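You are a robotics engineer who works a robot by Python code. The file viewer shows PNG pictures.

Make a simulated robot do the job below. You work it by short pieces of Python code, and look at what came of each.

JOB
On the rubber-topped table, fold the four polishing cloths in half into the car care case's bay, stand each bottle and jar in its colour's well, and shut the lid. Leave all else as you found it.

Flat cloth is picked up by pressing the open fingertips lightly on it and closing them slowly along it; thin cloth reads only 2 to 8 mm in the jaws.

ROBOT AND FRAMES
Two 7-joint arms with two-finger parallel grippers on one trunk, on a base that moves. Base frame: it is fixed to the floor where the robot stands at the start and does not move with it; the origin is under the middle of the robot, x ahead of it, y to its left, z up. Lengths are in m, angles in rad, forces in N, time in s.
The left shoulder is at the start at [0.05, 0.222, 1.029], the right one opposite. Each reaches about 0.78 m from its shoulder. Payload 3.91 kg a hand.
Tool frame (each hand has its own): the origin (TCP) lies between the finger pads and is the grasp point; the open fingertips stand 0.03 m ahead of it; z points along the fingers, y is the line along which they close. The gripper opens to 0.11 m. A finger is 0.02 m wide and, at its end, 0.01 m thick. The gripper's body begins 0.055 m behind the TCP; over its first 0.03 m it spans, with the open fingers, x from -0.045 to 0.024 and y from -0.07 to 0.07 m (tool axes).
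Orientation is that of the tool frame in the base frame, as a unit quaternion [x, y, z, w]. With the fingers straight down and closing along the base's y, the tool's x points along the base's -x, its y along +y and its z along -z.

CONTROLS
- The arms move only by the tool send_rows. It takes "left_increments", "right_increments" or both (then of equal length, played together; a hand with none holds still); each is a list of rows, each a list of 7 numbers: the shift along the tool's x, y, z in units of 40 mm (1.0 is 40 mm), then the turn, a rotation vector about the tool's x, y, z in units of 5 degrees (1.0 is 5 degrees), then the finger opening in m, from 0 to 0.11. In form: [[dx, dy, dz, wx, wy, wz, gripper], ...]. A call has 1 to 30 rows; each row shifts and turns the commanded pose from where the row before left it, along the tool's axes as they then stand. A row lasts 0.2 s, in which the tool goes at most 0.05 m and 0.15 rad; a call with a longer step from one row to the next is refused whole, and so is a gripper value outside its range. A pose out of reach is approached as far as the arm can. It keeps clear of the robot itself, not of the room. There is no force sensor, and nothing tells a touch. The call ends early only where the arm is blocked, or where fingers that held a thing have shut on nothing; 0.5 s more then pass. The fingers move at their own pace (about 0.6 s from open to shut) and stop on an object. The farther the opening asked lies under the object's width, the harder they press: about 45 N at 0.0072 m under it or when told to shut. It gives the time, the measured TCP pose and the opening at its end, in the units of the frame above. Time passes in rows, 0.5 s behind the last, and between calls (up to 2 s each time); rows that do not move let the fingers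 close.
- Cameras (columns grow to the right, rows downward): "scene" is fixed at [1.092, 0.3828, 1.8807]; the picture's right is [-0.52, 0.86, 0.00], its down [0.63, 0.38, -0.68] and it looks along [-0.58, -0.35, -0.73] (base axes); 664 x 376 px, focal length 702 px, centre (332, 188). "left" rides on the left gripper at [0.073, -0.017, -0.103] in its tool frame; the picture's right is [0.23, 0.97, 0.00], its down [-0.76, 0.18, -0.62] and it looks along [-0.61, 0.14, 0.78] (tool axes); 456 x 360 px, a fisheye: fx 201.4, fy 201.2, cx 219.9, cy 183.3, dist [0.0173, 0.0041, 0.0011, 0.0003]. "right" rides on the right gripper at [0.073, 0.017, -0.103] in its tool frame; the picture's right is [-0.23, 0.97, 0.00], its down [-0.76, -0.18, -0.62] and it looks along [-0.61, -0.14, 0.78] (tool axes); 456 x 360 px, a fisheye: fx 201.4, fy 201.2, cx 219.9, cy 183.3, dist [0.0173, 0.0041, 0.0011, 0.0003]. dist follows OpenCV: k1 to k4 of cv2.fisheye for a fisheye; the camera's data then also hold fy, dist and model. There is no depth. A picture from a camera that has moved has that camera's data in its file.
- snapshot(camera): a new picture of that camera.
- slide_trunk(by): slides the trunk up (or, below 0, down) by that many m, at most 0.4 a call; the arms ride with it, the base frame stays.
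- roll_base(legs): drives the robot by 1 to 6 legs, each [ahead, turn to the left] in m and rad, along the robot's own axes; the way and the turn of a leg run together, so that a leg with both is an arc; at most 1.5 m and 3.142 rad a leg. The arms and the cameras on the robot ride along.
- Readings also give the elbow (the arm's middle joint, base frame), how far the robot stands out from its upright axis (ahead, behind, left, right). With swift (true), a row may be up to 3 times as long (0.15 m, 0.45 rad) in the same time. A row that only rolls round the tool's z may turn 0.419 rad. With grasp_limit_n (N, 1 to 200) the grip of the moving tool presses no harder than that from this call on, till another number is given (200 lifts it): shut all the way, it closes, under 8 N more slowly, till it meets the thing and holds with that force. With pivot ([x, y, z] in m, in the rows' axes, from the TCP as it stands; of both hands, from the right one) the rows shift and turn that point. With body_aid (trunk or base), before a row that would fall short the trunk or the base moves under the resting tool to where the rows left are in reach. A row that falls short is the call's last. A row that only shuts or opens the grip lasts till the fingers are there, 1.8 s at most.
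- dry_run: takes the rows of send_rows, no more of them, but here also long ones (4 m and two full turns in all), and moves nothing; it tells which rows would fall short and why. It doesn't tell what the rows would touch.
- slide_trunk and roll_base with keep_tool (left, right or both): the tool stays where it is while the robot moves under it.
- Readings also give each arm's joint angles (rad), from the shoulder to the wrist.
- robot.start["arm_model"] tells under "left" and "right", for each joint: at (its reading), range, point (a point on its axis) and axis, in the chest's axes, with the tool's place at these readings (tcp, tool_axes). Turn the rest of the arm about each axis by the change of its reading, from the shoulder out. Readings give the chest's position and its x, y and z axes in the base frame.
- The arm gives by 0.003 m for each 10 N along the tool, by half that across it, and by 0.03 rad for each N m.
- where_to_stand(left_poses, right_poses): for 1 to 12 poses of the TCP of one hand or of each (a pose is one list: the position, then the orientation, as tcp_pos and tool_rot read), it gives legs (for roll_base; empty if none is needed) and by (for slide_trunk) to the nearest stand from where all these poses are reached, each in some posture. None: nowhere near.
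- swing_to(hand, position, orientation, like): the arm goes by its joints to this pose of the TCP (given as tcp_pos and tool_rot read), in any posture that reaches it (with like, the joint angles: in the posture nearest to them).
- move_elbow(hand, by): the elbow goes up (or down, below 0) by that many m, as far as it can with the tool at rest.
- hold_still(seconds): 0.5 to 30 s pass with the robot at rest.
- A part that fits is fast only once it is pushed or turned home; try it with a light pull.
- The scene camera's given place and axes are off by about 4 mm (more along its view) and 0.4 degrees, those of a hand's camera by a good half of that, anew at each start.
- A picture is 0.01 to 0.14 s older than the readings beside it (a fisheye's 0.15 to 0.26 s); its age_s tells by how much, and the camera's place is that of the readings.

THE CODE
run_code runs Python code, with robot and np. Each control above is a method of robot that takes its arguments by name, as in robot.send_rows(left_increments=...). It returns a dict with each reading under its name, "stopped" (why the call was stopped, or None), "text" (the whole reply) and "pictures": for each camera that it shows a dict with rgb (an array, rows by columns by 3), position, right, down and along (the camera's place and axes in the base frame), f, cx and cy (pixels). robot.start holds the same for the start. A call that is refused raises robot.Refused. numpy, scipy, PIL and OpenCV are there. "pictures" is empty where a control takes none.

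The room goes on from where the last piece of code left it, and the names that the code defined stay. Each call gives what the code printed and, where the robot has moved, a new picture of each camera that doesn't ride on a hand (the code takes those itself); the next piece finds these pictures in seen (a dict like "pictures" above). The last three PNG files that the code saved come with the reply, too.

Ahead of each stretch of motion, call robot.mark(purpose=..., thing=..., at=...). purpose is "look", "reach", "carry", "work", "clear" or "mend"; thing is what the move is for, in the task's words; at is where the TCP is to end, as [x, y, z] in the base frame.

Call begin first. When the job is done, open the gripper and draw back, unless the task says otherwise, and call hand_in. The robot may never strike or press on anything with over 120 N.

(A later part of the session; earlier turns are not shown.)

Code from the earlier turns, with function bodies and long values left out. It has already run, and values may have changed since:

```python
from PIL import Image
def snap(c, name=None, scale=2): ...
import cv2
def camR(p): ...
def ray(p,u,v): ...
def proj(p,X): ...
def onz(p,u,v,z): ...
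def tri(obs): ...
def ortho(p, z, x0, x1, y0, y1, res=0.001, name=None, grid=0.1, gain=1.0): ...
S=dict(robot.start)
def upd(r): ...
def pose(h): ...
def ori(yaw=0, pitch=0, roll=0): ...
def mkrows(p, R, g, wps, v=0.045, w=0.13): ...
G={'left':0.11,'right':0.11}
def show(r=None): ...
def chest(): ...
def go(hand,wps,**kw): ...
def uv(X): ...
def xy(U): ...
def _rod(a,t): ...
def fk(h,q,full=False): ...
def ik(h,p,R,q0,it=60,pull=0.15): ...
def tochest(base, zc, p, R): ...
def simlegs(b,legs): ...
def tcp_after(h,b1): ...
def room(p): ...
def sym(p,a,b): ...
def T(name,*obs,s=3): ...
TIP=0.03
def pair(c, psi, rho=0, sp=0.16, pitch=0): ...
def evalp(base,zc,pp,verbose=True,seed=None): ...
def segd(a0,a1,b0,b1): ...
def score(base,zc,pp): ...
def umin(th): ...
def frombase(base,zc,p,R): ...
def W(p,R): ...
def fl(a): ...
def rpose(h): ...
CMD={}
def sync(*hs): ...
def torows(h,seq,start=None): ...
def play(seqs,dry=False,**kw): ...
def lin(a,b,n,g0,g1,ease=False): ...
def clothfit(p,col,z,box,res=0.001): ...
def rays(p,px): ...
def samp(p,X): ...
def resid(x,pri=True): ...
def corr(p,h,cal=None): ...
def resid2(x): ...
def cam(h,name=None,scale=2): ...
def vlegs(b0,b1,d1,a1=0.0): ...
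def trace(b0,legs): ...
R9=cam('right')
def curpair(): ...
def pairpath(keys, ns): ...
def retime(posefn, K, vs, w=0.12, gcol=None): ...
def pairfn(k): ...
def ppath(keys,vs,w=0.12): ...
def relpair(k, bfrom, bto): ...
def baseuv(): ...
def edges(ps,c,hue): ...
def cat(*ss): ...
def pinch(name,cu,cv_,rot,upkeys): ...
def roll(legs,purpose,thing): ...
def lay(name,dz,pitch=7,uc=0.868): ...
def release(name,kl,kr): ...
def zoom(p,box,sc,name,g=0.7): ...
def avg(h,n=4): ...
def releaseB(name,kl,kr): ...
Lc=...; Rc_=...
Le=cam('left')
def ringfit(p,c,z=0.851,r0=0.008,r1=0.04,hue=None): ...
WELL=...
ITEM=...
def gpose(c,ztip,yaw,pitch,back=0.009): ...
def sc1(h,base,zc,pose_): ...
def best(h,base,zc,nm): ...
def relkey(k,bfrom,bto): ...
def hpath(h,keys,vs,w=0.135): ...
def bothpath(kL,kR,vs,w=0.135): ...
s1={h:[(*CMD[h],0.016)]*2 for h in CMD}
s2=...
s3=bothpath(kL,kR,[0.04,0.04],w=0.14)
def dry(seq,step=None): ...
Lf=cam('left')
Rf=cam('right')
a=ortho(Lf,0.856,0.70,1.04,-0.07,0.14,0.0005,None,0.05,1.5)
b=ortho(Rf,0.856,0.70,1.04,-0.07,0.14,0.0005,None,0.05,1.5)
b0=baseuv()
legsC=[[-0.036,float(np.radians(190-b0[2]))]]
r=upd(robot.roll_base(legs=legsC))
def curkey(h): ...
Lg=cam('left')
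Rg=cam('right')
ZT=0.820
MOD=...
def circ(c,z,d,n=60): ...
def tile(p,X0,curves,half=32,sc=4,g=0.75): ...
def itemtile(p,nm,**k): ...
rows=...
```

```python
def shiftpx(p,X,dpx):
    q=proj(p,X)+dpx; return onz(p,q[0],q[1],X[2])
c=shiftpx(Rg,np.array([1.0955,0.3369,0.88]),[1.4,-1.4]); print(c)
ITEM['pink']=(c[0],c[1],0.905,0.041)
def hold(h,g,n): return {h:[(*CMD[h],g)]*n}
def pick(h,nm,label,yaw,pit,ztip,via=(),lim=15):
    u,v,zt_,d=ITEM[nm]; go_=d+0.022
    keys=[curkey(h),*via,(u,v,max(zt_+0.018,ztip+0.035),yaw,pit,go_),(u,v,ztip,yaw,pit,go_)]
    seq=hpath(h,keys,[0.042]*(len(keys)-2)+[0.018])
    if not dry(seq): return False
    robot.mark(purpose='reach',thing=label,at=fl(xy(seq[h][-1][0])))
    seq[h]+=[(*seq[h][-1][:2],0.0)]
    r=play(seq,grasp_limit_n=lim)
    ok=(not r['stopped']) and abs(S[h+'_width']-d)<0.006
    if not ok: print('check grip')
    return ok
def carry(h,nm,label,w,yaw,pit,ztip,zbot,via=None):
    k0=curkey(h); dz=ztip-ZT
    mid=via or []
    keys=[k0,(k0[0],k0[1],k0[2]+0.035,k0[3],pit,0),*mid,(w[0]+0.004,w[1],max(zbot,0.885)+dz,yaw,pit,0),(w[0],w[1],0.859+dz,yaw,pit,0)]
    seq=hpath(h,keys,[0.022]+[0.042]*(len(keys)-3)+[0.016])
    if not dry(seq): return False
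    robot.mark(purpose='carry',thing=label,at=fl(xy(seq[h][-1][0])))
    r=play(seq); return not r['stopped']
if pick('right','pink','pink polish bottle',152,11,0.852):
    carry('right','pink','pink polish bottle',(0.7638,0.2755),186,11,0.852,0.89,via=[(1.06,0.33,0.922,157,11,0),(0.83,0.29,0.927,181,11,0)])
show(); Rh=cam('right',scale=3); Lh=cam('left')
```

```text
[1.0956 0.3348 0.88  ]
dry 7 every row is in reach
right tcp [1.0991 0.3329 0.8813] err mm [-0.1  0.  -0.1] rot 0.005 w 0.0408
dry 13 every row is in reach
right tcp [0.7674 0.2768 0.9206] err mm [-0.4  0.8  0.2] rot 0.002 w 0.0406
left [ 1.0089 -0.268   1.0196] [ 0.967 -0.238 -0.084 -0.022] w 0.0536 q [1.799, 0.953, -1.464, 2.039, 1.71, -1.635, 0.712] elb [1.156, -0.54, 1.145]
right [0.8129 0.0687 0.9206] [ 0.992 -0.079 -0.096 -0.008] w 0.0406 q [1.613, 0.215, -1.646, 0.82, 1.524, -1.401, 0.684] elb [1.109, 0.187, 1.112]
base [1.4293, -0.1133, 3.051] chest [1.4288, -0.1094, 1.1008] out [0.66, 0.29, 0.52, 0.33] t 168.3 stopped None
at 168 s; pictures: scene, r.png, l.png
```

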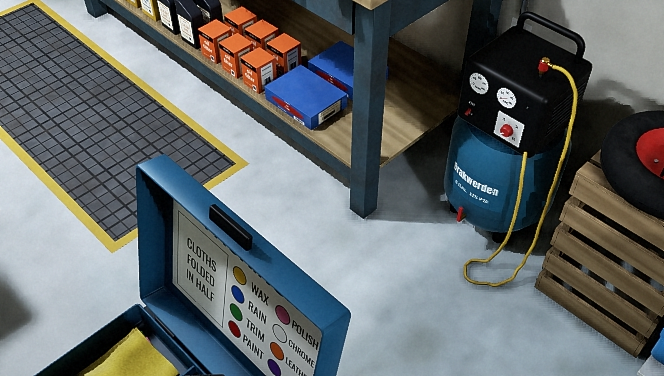

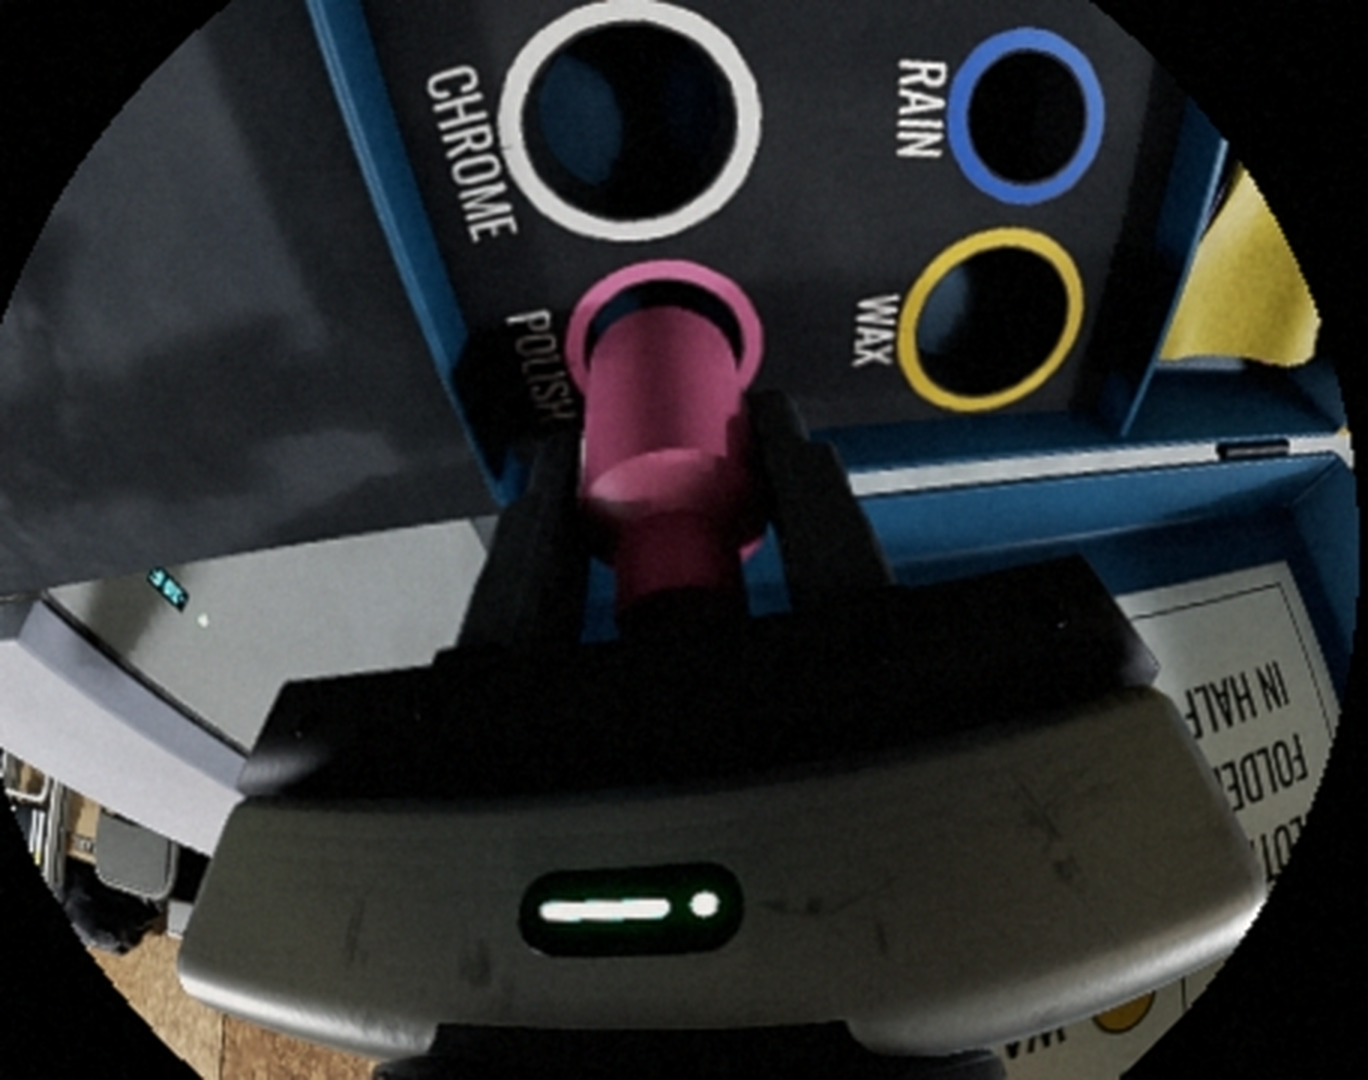

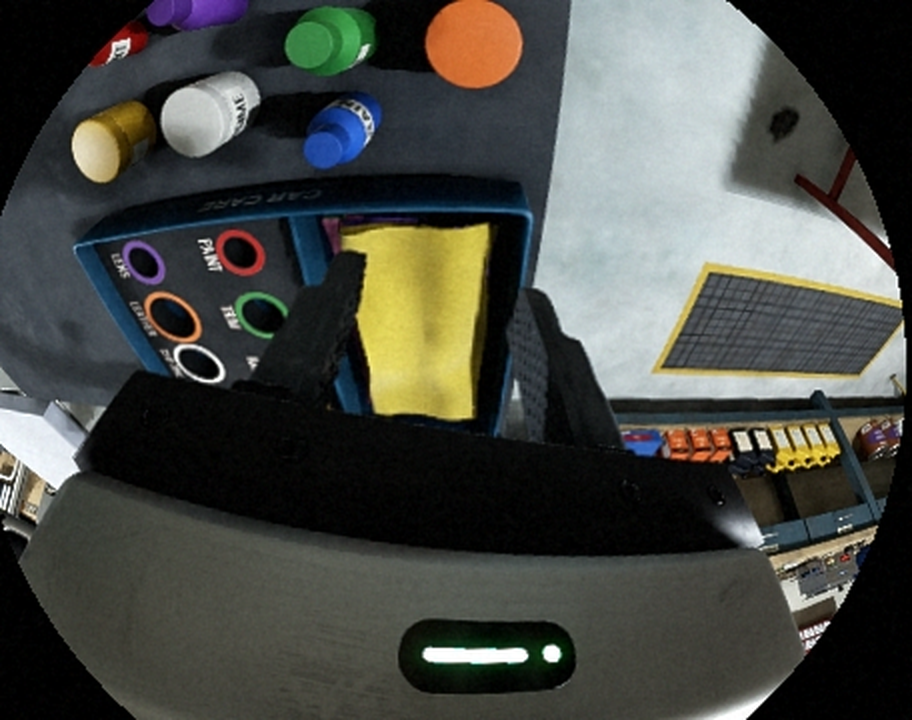

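```python
WD={'yellow':0.058,'blue':0.039,'green':0.0437,'red':0.0322,'pink':0.0475,'white':0.0527,'orange':0.0555,'purple':0.0365}
def realkey(h):
    p,R=rpose(h); z=R.apply([0,0,1]); a=p+(TIP-0.009)*z; return a[0],a[1],a[2]+0.009*z[2]
def check(h,p,nm,w,ztip,name='c1.png'):
    u,v,z=realkey(h); zb=z-(ztip-ZT); d=ITEM[nm][3]
    t=tile(p,[u,v,0.855],[circ((u,v),zb,d),circ(w,0.851,WD[nm]),circ(w,0.851,WD[nm]+0.0125)],half=55,sc=8)
    Image.fromarray(t).save(name); print('axis %.4f %.4f bottom %.4f'%(u,v,zb))
check('right',Rh,'pink',(0.7638,0.2755),0.852)
for nm in ('white','blue','yellow'): print(nm,WELL[nm],ringfit(Rh,WELL[nm]))
```

```text
axis 0.7634 0.2764 bottom 0.8592
white (0.833, 0.2778) [ 0.8329  0.2748  0.0526  0.0639 37.    ]
blue (0.834, 0.169) [ 0.8339  0.1679  0.0394  0.0516 37.    ]
yellow (0.7655, 0.1683) [ 0.766   0.1673  0.0574  0.0692 48.    ]
at 168 s; pictures: c1.png
```

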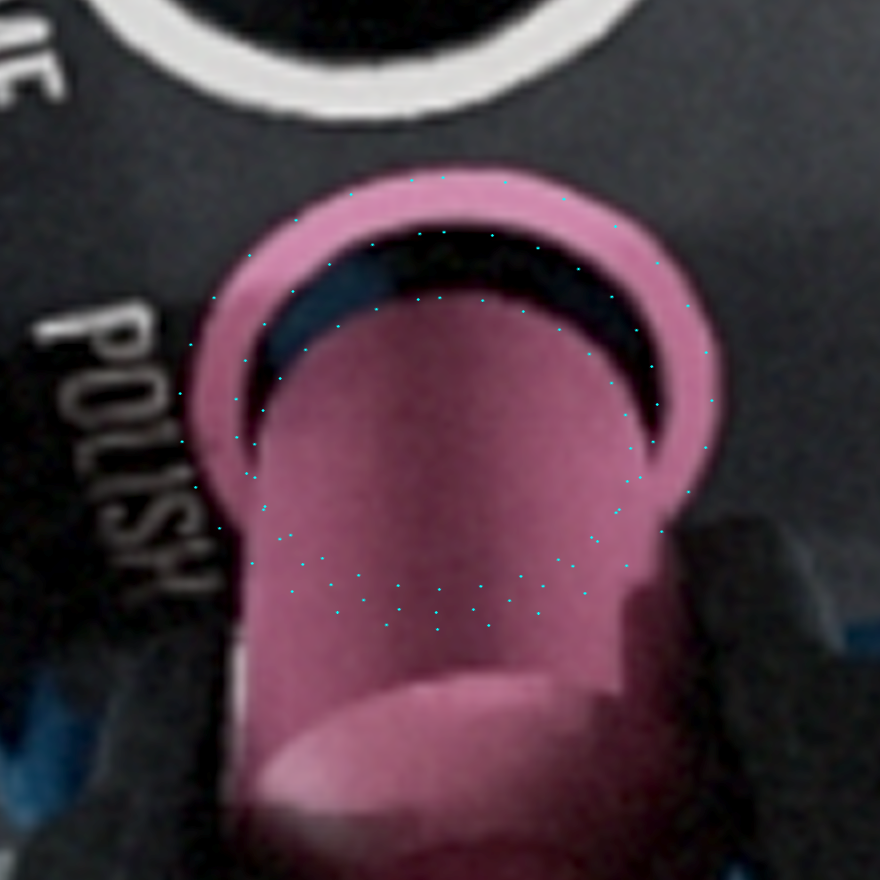

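```python
def lower(h,label,w,ztip,zfloor=0.8245):
    k0=curkey(h); dz=ztip-ZT
    seq=hpath(h,[k0,(w[0],w[1],0.853+dz,k0[3],k0[4],0),(w[0],w[1],0.832+dz,k0[3],k0[4],0),(w[0],w[1],zfloor+dz,k0[3],k0[4],0)],[0.007,0.012,0.006])
    robot.mark(purpose='carry',thing=label,at=fl(xy(seq[h][-1][0])))
    r=play(seq); return (rpose(h)[0]-CMD[h][0])[2]
print(lower('right','pink polish bottle',(0.7642,0.2747),0.852))
Rh=cam('right',scale=2); check('right',Rh,'pink',(0.7642,0.2747),0.852)
```

```text
right tcp [0.7678 0.276  0.8864] err mm [-0.4  0.9  0.5] rot 0.002 w 0.0406
0.0004511844965700007
axis 0.7638 0.2756 bottom 0.8250
at 170 s; pictures: scene, r.png, c1.png
```

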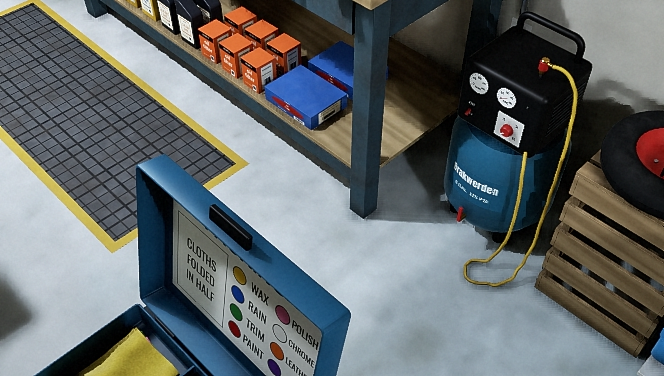

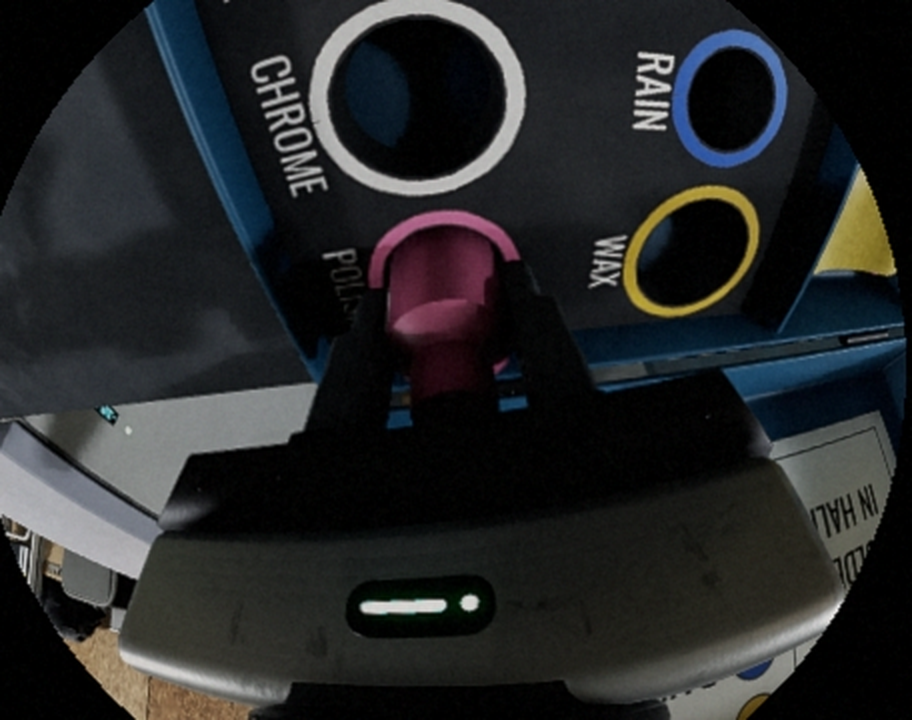

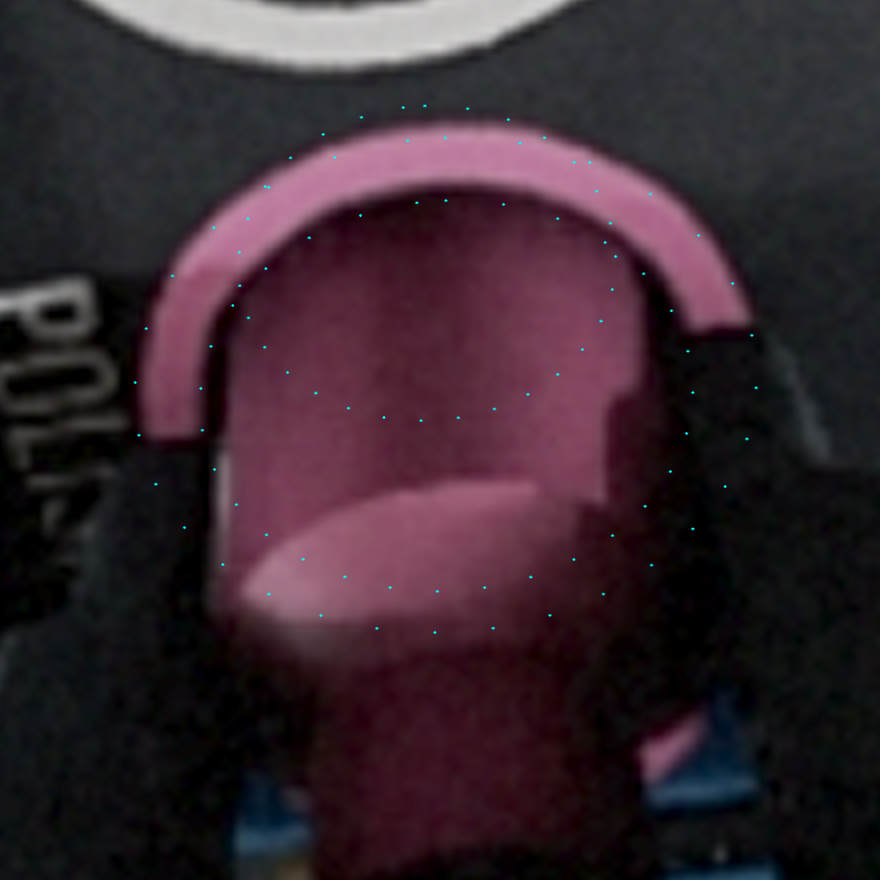

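```python
def letgo(h,nm,label,extra=0.016):
    g=ITEM[nm][3]+extra; k0=curkey(h); top=ITEM[nm][2]+0.0045
    s1=hold(h,g,2); s2=hpath(h,[(*k0[:5],g),(k0[0]+0.003,k0[1],k0[2]+0.025,k0[3],k0[4],g)],[0.016])
    robot.mark(purpose='clear',thing=label,at=fl(xy(s2[h][-1][0])))
    return play(s1)
def leave(h,nm):
    k=curkey(h); top=ITEM[nm][2]+0.0045
    return [(k[0]+0.004,k[1],k[2]+0.025,k[3],k[4],k[5]),(k[0]+0.03,k[1],max(top+0.018,0.90),k[3],k[4],k[5])]
letgo('right','pink','pink polish bottle')
Ri=cam('right',scale=2); check('right',Ri,'pink',(0.7642,0.2747),0.852,'c0.png')
c=shiftpx(Rg,np.array([*ITEM['yellow'][:3]]),[0.3,0.2]); print(c); ITEM['yellow']=(c[0],c[1]-0.0003,0.8644,0.052)
via=leave('right','pink')+[(1.03,0.26,0.925,180,19,0.074)]
if pick('right','yellow','yellow wax jar',180,20,0.852,via=via):
    carry('right','yellow','yellow wax jar',(0.7655,0.1668),197,20,0.852,0.885,via=[(1.045,0.245,0.922,182,20,0),(0.82,0.18,0.922,194,20,0)])
show(); Rh=cam('right',scale=2); check('right',Rh,'yellow',(0.7655,0.1668),0.852)
```

```text
right tcp [0.7678 0.2759 0.8864] err mm [-0.3  0.8  0.5] rot 0.002 w 0.0566
axis 0.7638 0.2755 bottom 0.8250
[1.0824 0.2572 0.8644]
dry 13 every row is in reach
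right tcp [1.0899 0.2576 0.8797] err mm [ 0.3  0.7 -0.5] rot 0.003 w 0.0516
dry 13 every row is in reach
right tcp [0.7722 0.1695 0.919 ] err mm [-0.1  0.6 -0.2] rot 0.004 w 0.0516
left [ 1.009  -0.268   1.0197] [ 0.967 -0.238 -0.084 -0.022] w 0.0536 q [1.796, 0.953, -1.463, 2.04, 1.709, -1.635, 0.712] elb [1.156, -0.54, 1.145]
right [ 0.7898 -0.0361  0.919 ] [ 0.985  0.016 -0.175  0.003] w 0.0516 q [1.587, -0.019, -1.635, 0.693, 1.429, -1.251, 0.623] elb [1.101, 0.117, 1.105]
base [1.4293, -0.1133, 3.051] chest [1.4289, -0.1094, 1.101] out [0.67, 0.29, 0.52, 0.29] t 178.3 stopped None
axis 0.7653 0.1674 bottom 0.8588
at 178 s; pictures: scene, c0.png, r.png, c1.png
```

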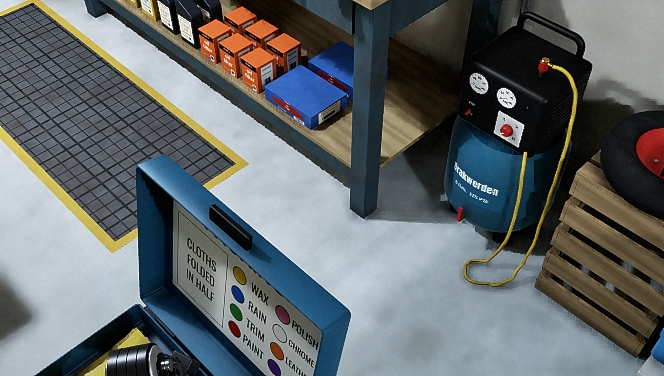

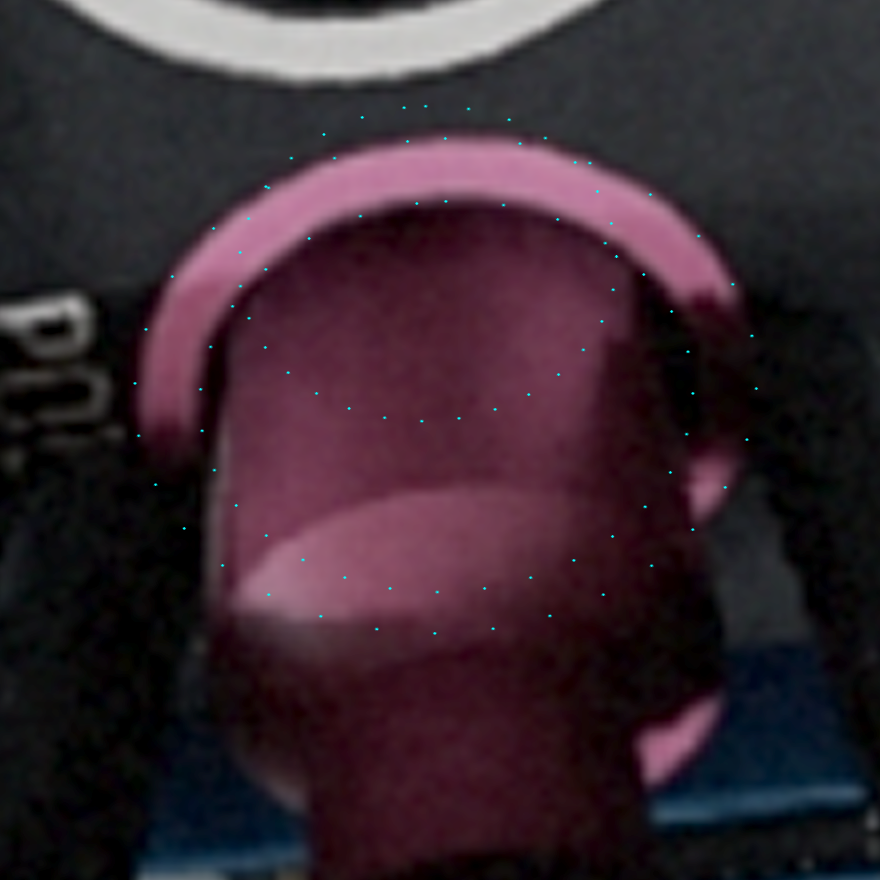

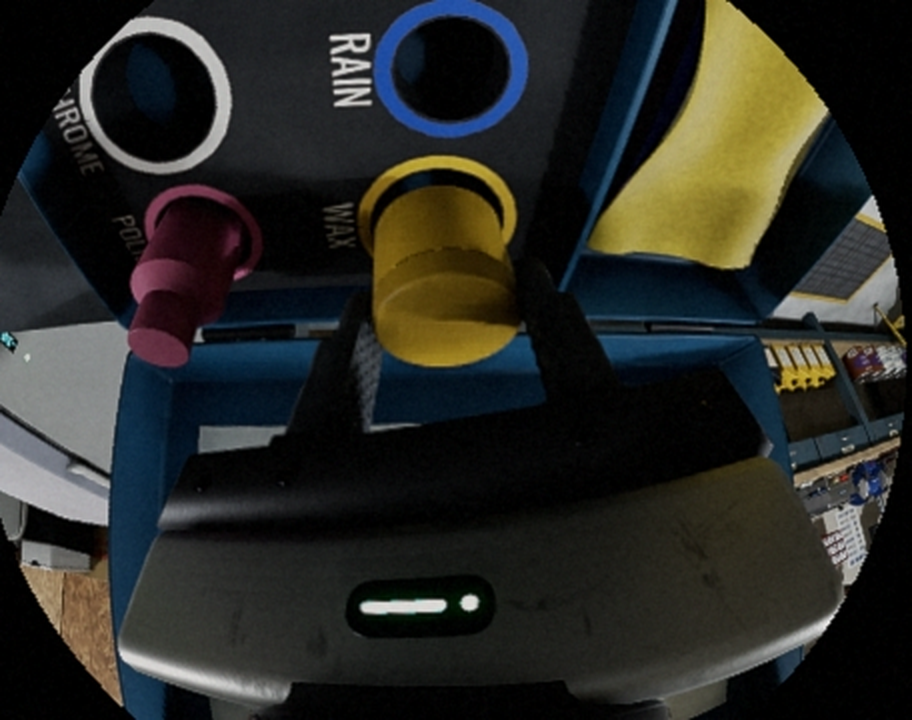

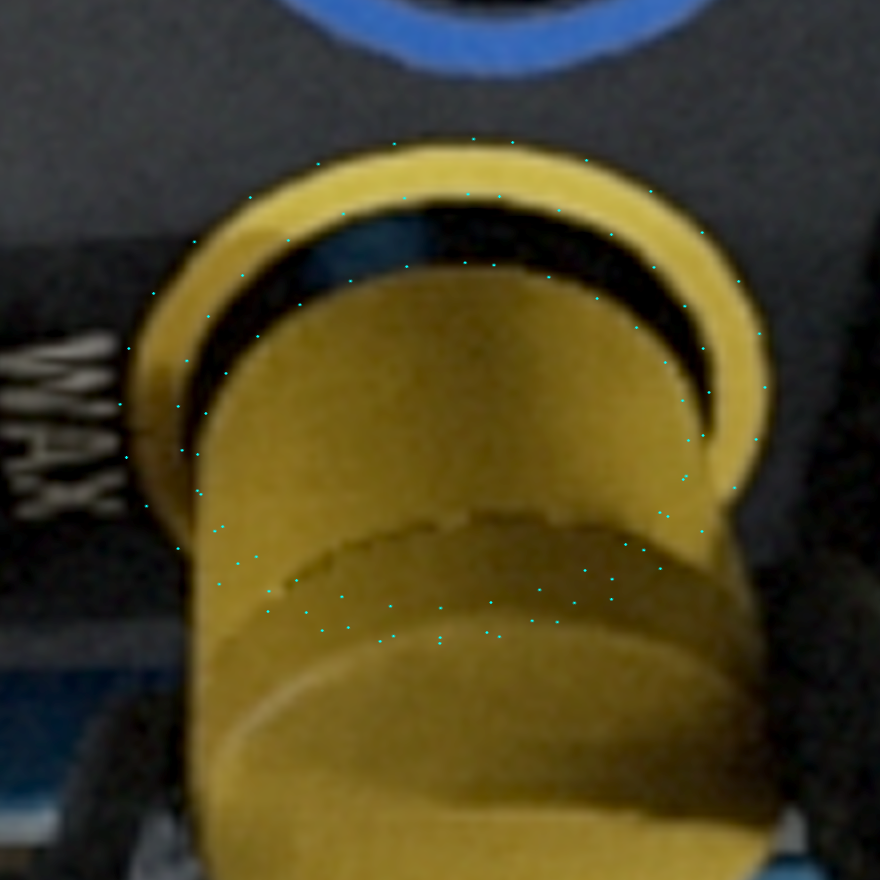

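```python
e=lower('right','yellow wax jar',(0.7655,0.1668),0.852,0.825)
if e<0.002:
    letgo('right','yellow','yellow wax jar',0.014)
    Ri=cam('right','c0.png',scale=2)
    ITEM['white']=(1.0844,0.1583,0.875,0.047)
    via=leave('right','yellow')+[(1.03,0.16,0.93,187,15,0.069)]
    if pick('right','white','white chrome jar',186,14,0.853,via=via):
        carry('right','white','white chrome jar',(0.8326,0.2752),188,14,0.853,0.885,via=[(1.05,0.17,0.923,186,14,0),(0.88,0.26,0.923,188,14,0)])
    show(); Rh=cam('right',scale=2); check('right',Rh,'white',(0.8326,0.2752),0.853)
```

```text
right tcp [0.7728 0.1697 0.885 ] err mm [ 0.4  0.8 -0.2] rot 0.004 w 0.0516
right tcp [0.7727 0.1699 0.8851] err mm [ 0.3  1.  -0.1] rot 0.004 w 0.0656
dry 12 every row is in reach
right tcp [1.0895 0.1594 0.8817] err mm [ 0.   0.6 -0.4] rot 0.002 w 0.0462
dry 12 every row is in reach
right tcp [0.8375 0.2765 0.9208] err mm [-0.2  0.6 -0.3] rot 0.003 w 0.0462
left [ 1.0089 -0.2681  1.0196] [ 0.967 -0.238 -0.084 -0.022] w 0.0536 q [1.796, 0.953, -1.463, 2.04, 1.709, -1.635, 0.712] elb [1.156, -0.54, 1.145]
right [0.8805 0.0503 0.9208] [ 0.991 -0.06  -0.123 -0.008] w 0.0462 q [1.663, 0.429, -1.702, 1.379, 1.461, -1.36, 0.998] elb [1.132, 0.247, 1.124]
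base [1.4293, -0.1133, 3.051] chest [1.4288, -0.1094, 1.1013] out [0.59, 0.29, 0.52, 0.39] t 188.0 stopped None
axis 0.8324 0.2758 bottom 0.8587
at 188 s; pictures: scene, c0.png, r.png, c1.png
```

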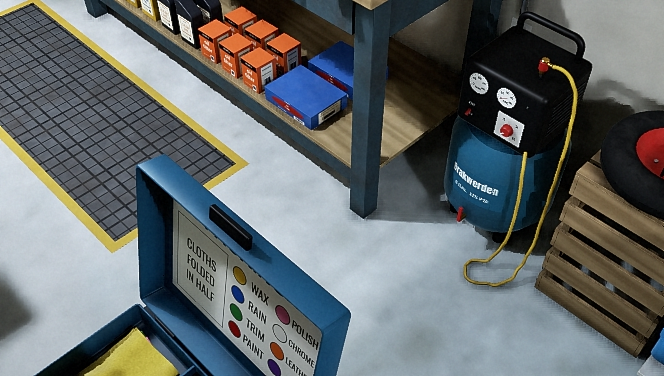

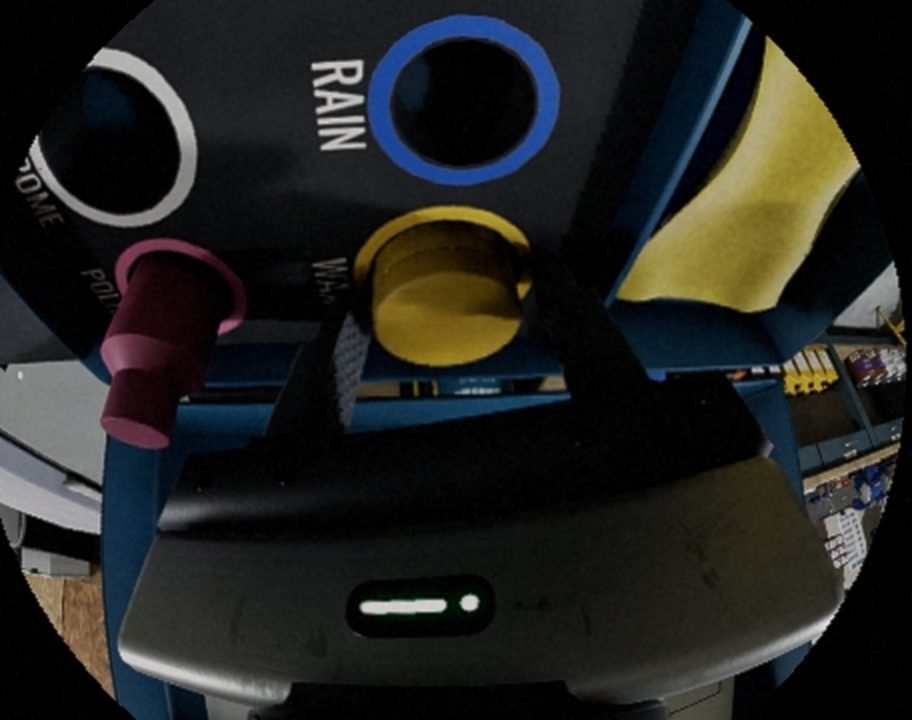

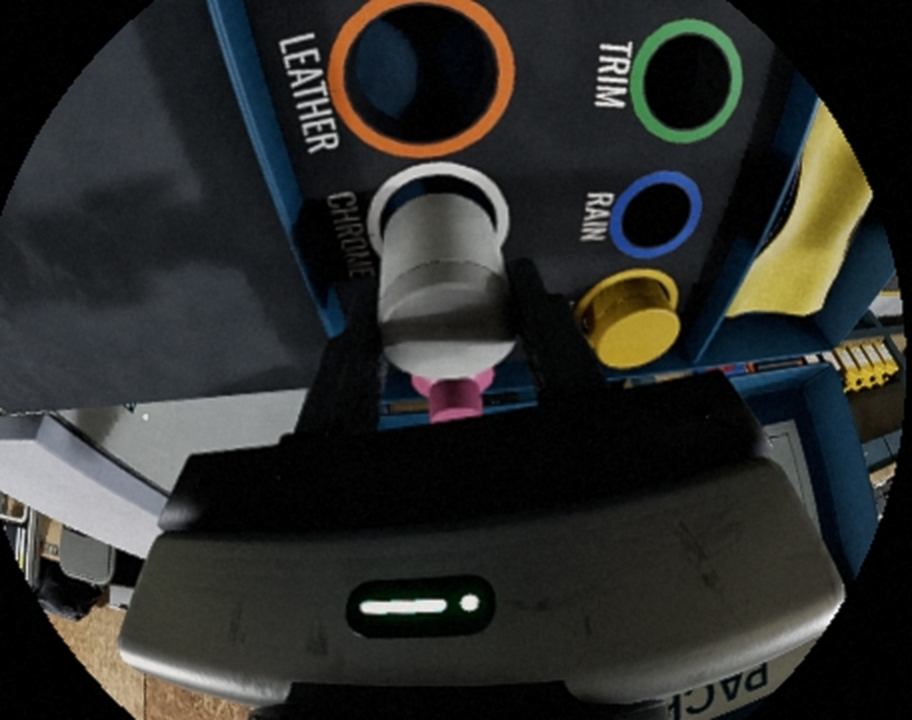

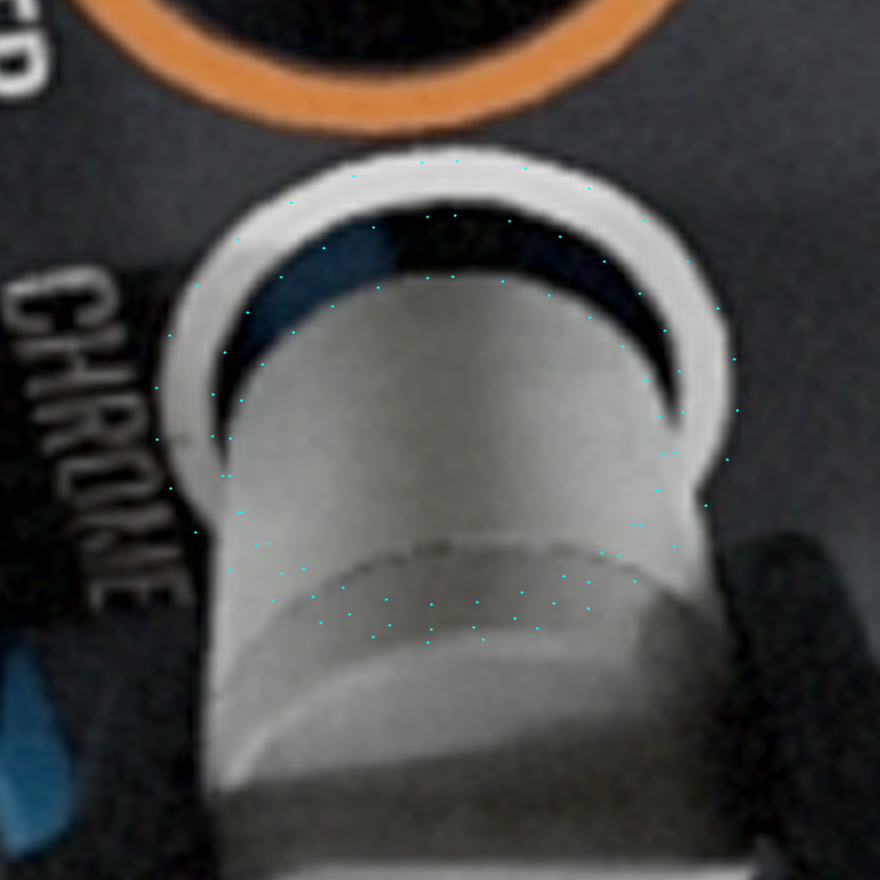

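```python
e=lower('right','white chrome jar',(0.8335,0.2755),0.853,0.825)
def pad(a,b):
    n=max(len(a),len(b)); return a+[a[-1]]*(n-len(a)), b+[b[-1]]*(n-len(b))
if e<0.002:
    letgo('right','white','white chrome jar',0.014)
    Ri=cam('right','c0.png',scale=2)
    sR=hpath('right',[curkey('right')]+leave('right','white')+[(0.93,0.36,0.965,195,16,0.061),(1.03,0.53,1.0,215,22,0.061)],[0.016,0.03,0.04,0.042])
    u,v,zt_,d=ITEM['blue']
    sL=hpath('left',[curkey('left'),(u,v,0.918,172,12,d+0.022),(u,v,0.852,172,12,d+0.022)],[0.03,0.018])
    sL['left']+=[(*sL['left'][-1][:2],0.0)]
    a,b=pad(sL['left'],sR['right']); print(len(sL['left']),len(sR['right']))
    n=len(b)-len(sL['left'])
    if n>0: a=[(*CMD['left'],G['left'])]*n+sL['left']
    seq={'left':a,'right':b}
    if dry(seq):
        robot.mark(purpose='reach',thing='blue rain bottle',at=fl(xy(a[-1][0])))
        play(seq,grasp_limit_n=15)
        if abs(S['left_width']-d)>0.006: play(hold('left',0.0,1),grasp_limit_n=15)
        if abs(S['left_width']-d)<0.006:
            carry('left','blue','blue rain bottle',(0.833,0.170),165,12,0.852,0.885,via=[(1.03,0.078,0.925,171,12,0),(0.875,0.155,0.925,166,12,0)])
    show(); Lh=cam('left',scale=2); check('left',Lh,'blue',(0.833,0.170),0.852)
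```

```text
right tcp [0.838  0.2771 0.8869] err mm [-0.5  0.9 -0.2] rot 0.005 w 0.0462
right tcp [0.8381 0.277  0.8868] err mm [-0.5  0.8 -0.3] rot 0.005 w 0.0612
10 12
dry 12 every row is in reach
left tcp [1.0683 0.0665 0.882 ] err mm [-0.6 -0.4  0.7] rot 0.003 w 0.0328
right tcp [1.0368 0.5347 1.0278] err mm [ 0.4  0.2 -0. ] rot 0.004 w 0.0612
dry 11 every row is in reach
left tcp [0.836  0.1688 0.9213] err mm [-1.2 -0.   1. ] rot 0.003 w 0.0326
left [ 0.8512 -0.0533  0.9213] [ 0.961 -0.257 -0.1   -0.028] w 0.0326 q [1.585, 0.073, -1.573, 0.963, 1.492, -1.393, 0.466] elb [1.062, -0.301, 1.105]
right [1.1398 0.2482 1.0279] [ 0.966  0.172 -0.189  0.032] w 0.0612 q [1.944, 1.674, -1.484, 2.33, 1.77, -1.553, 0.251] elb [1.436, 0.412, 1.098]
base [1.4293, -0.1133, 3.051] chest [1.4288, -0.1093, 1.1007] out [0.62, 0.29, 0.29, 0.58] t 196.6 stopped None
axis 0.8318 0.1700 bottom 0.8599
at 197 s; pictures: scene, c0.png, l.png, c1.png
```

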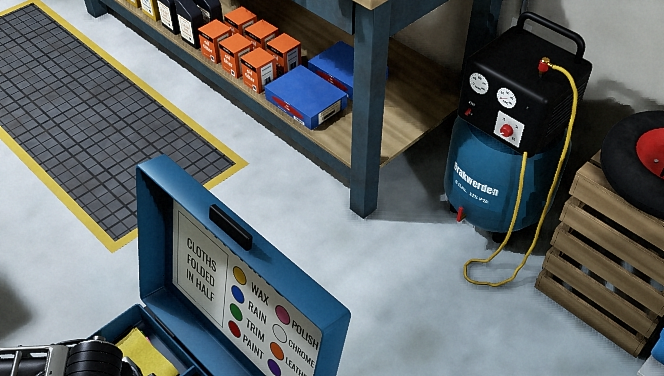

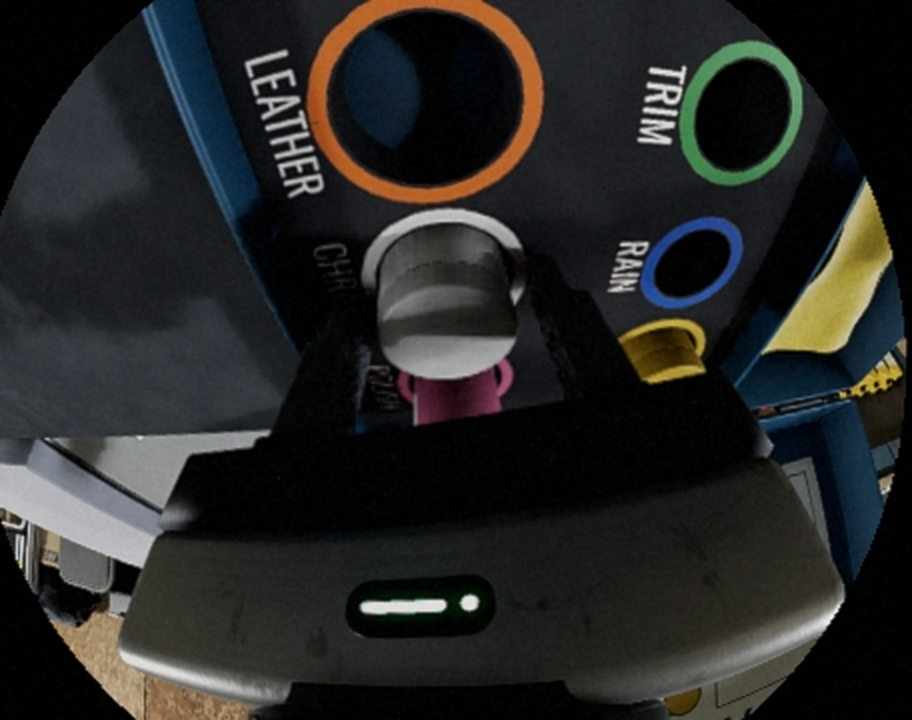

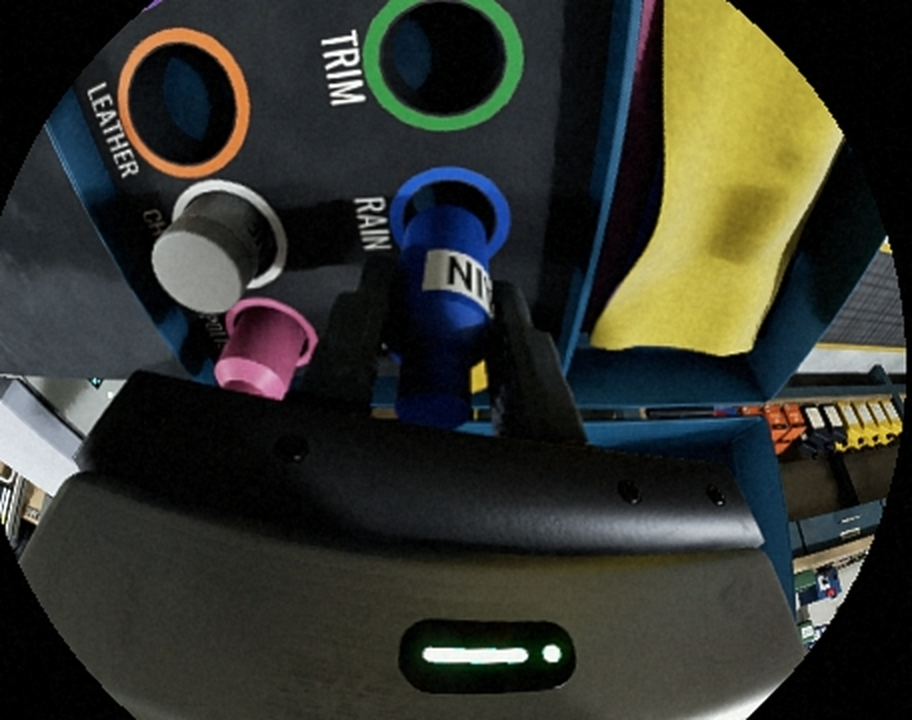

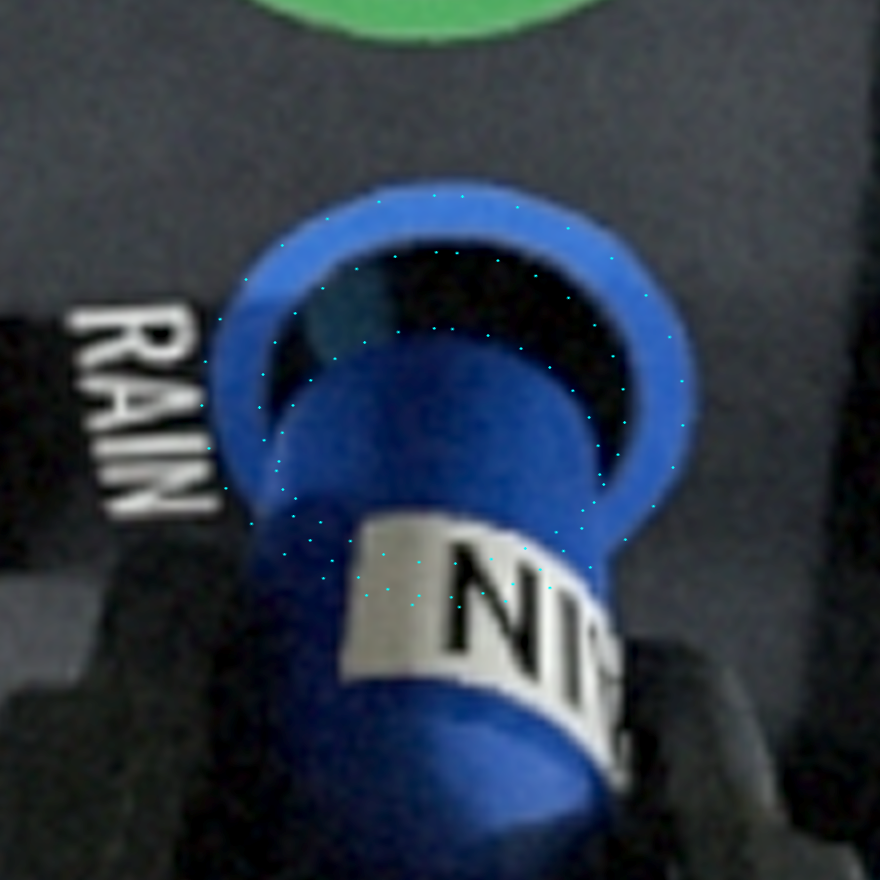

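```python
print(ringfit(Lh,WELL['green']),ringfit(Lh,WELL['orange']))
e=lower('left','blue rain bottle',(0.8356,0.1692),0.852,0.8245)
if e<0.002:
    letgo('left','blue','blue rain bottle',0.016)
    Li=cam('left','c0.png',scale=2)
    via=leave('left','blue')+[(1.06,0.085,0.94,183,6,0.058)]
    if pick('left','green','green trim bottle',186,5,0.852,via=via):
        carry('left','green','green trim bottle',(0.9035,0.170),170,5,0.852,0.885,via=[(1.085,0.077,0.925,184,5,0),(0.945,0.155,0.925,173,5,0)])
    show(); Lh=cam('left',scale=2); check('left',Lh,'green',(0.9035,0.170),0.852)
```

```text
[ 0.9025  0.1697  0.0438  0.0555 33.    ] [ 0.9012  0.2767  0.0555  0.0671 47.    ]
left tcp [0.8388 0.1677 0.8868] err mm [-1.  -0.4  1. ] rot 0.004 w 0.0326
left tcp [0.8388 0.1677 0.8867] err mm [-1.  -0.4  0.9] rot 0.004 w 0.0486
dry 14 every row is in reach
left tcp [1.1192 0.0679 0.8827] err mm [-0.5  0.2  0.8] rot 0.004 w 0.0368
dry 11 every row is in reach
left tcp [0.905  0.1698 0.9215] err mm [-0.3  0.1  0.6] rot 0.003 w 0.0366
left [ 0.9181 -0.0702  0.9215] [ 0.975 -0.216 -0.042 -0.008] w 0.0366 q [1.604, 0.188, -1.585, 1.279, 1.545, -1.51, 0.745] elb [1.061, -0.336, 1.11]
right [1.1398 0.2481 1.0277] [ 0.966  0.172 -0.188  0.032] w 0.0612 q [1.944, 1.672, -1.482, 2.33, 1.77, -1.555, 0.251] elb [1.436, 0.412, 1.098]
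base [1.4293, -0.1133, 3.051] chest [1.4288, -0.1094, 1.1004] out [0.56, 0.29, 0.32, 0.58] t 206.4 stopped None
axis 0.9032 0.1701 bottom 0.8596
at 206 s; pictures: scene, c0.png, l.png, c1.png
```

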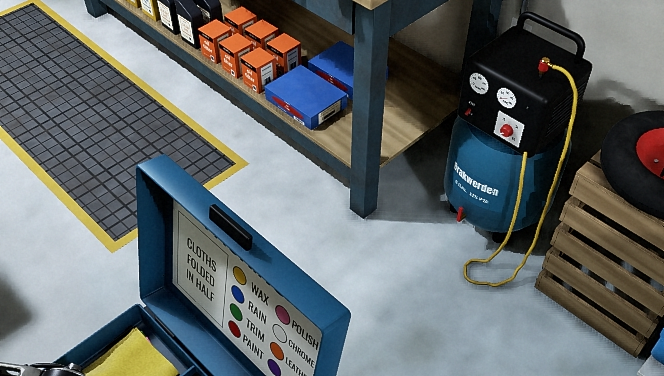

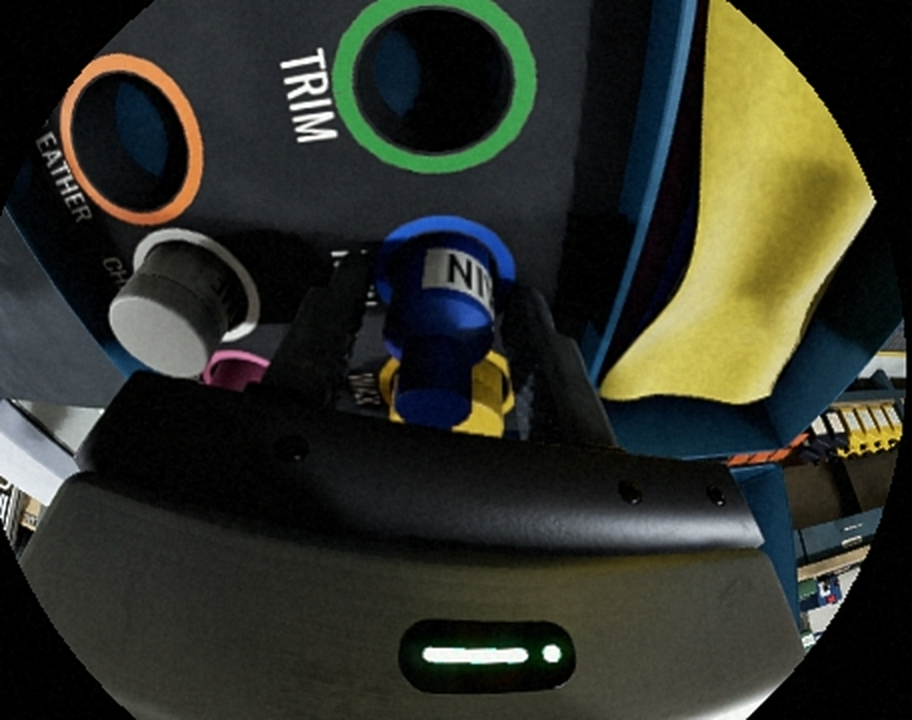

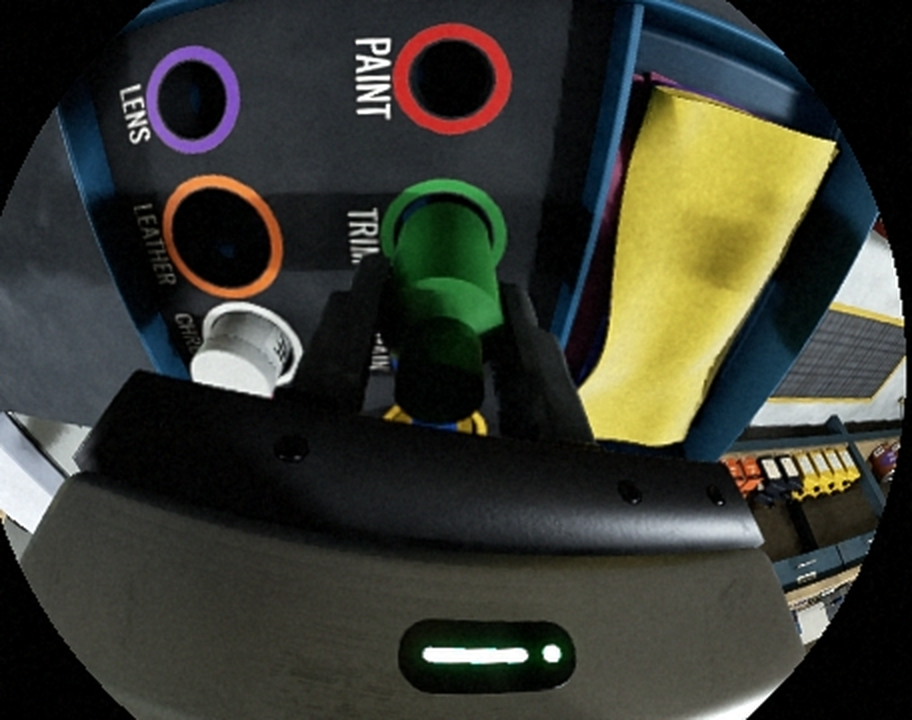

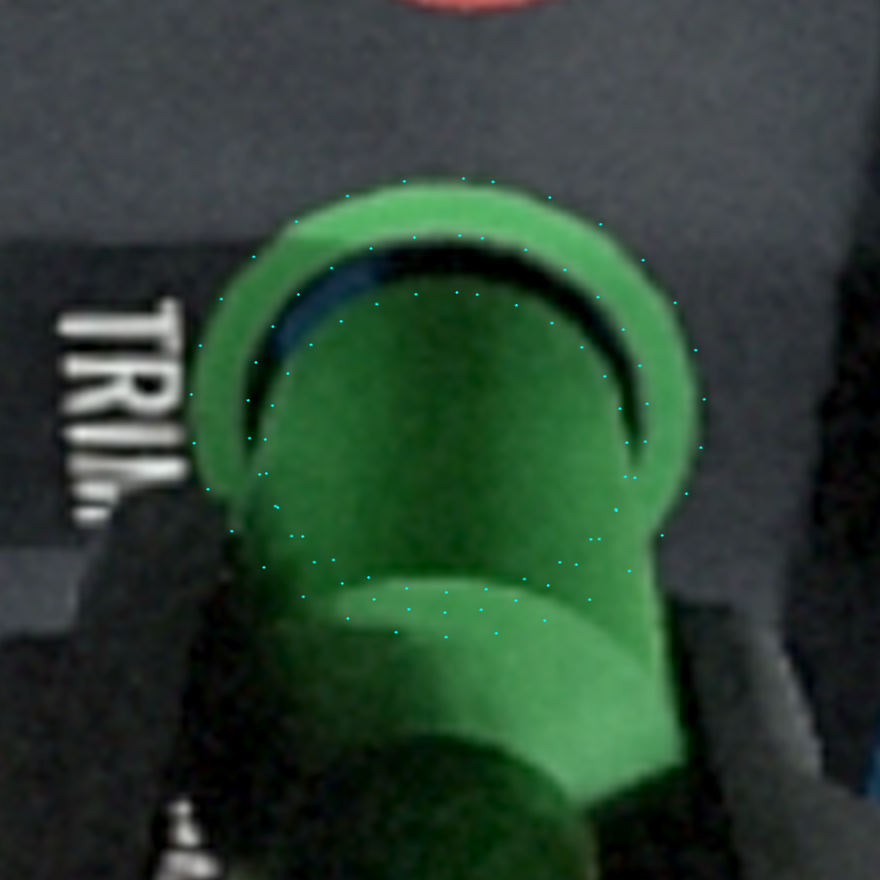

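```python
print(ringfit(Lh,WELL['red']),ringfit(Lh,WELL['orange']),ringfit(Lh,WELL['purple']))
e=lower('left','green trim bottle',(0.9018,0.170),0.852,0.8245)
if e<0.002:
    letgo('left','green','green trim bottle',0.016)
    Li=cam('left','c0.png',scale=2)
    via=leave('left','green')+[(1.06,0.02,0.925,160,11,0.072)]
    if pick('left','orange','orange leather jar',157,11,0.8515,via=via):
        carry('left','orange','orange leather jar',(0.9018,0.2772),157,11,0.8515,0.885,via=[(1.095,0.03,0.922,157,11,0),(1.0,0.20,0.928,157,11,0),(0.935,0.265,0.924,157,11,0)])
    show(); Lh=cam('left',scale=2); check('left',Lh,'orange',(0.9018,0.2772),0.8515)
```

```text
[ 0.9715  0.1713  0.0321  0.0437 37.    ] [ 0.9021  0.2779  0.0556  0.0673 48.    ] [ 0.9701  0.2785  0.0356  0.0479 47.    ]
left tcp [0.9029 0.1701 0.8877] err mm [-0.7  0.4  1.3] rot 0.003 w 0.0366
left tcp [0.9029 0.1701 0.8876] err mm [-0.7  0.4  1.2] rot 0.003 w 0.0536
dry 12 every row is in reach
left tcp [ 1.1181 -0.0093  0.8817] err mm [-0.1  0.4  0.8] rot 0.007 w 0.0492
dry 14 every row is in reach
left tcp [0.9048 0.2758 0.92  ] err mm [-0.7  0.1  0.1] rot 0.005 w 0.0492
left [0.9453 0.0322 0.92  ] [ 0.941 -0.326 -0.092 -0.031] w 0.0492 q [1.59, -0.056, -1.583, 1.166, 1.473, -1.414, 0.654] elb [1.068, -0.263, 1.107]
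right [1.1399 0.2481 1.0277] [ 0.966  0.172 -0.188  0.032] w 0.0612 q [1.943, 1.676, -1.485, 2.332, 1.766, -1.55, 0.25] elb [1.437, 0.412, 1.099]
base [1.4293, -0.1133, 3.051] chest [1.4288, -0.1094, 1.1018] out [0.54, 0.29, 0.29, 0.58] t 216.3 stopped None
axis 0.9010 0.2773 bottom 0.8591
at 216 s; pictures: scene, c0.png, l.png, c1.png
```

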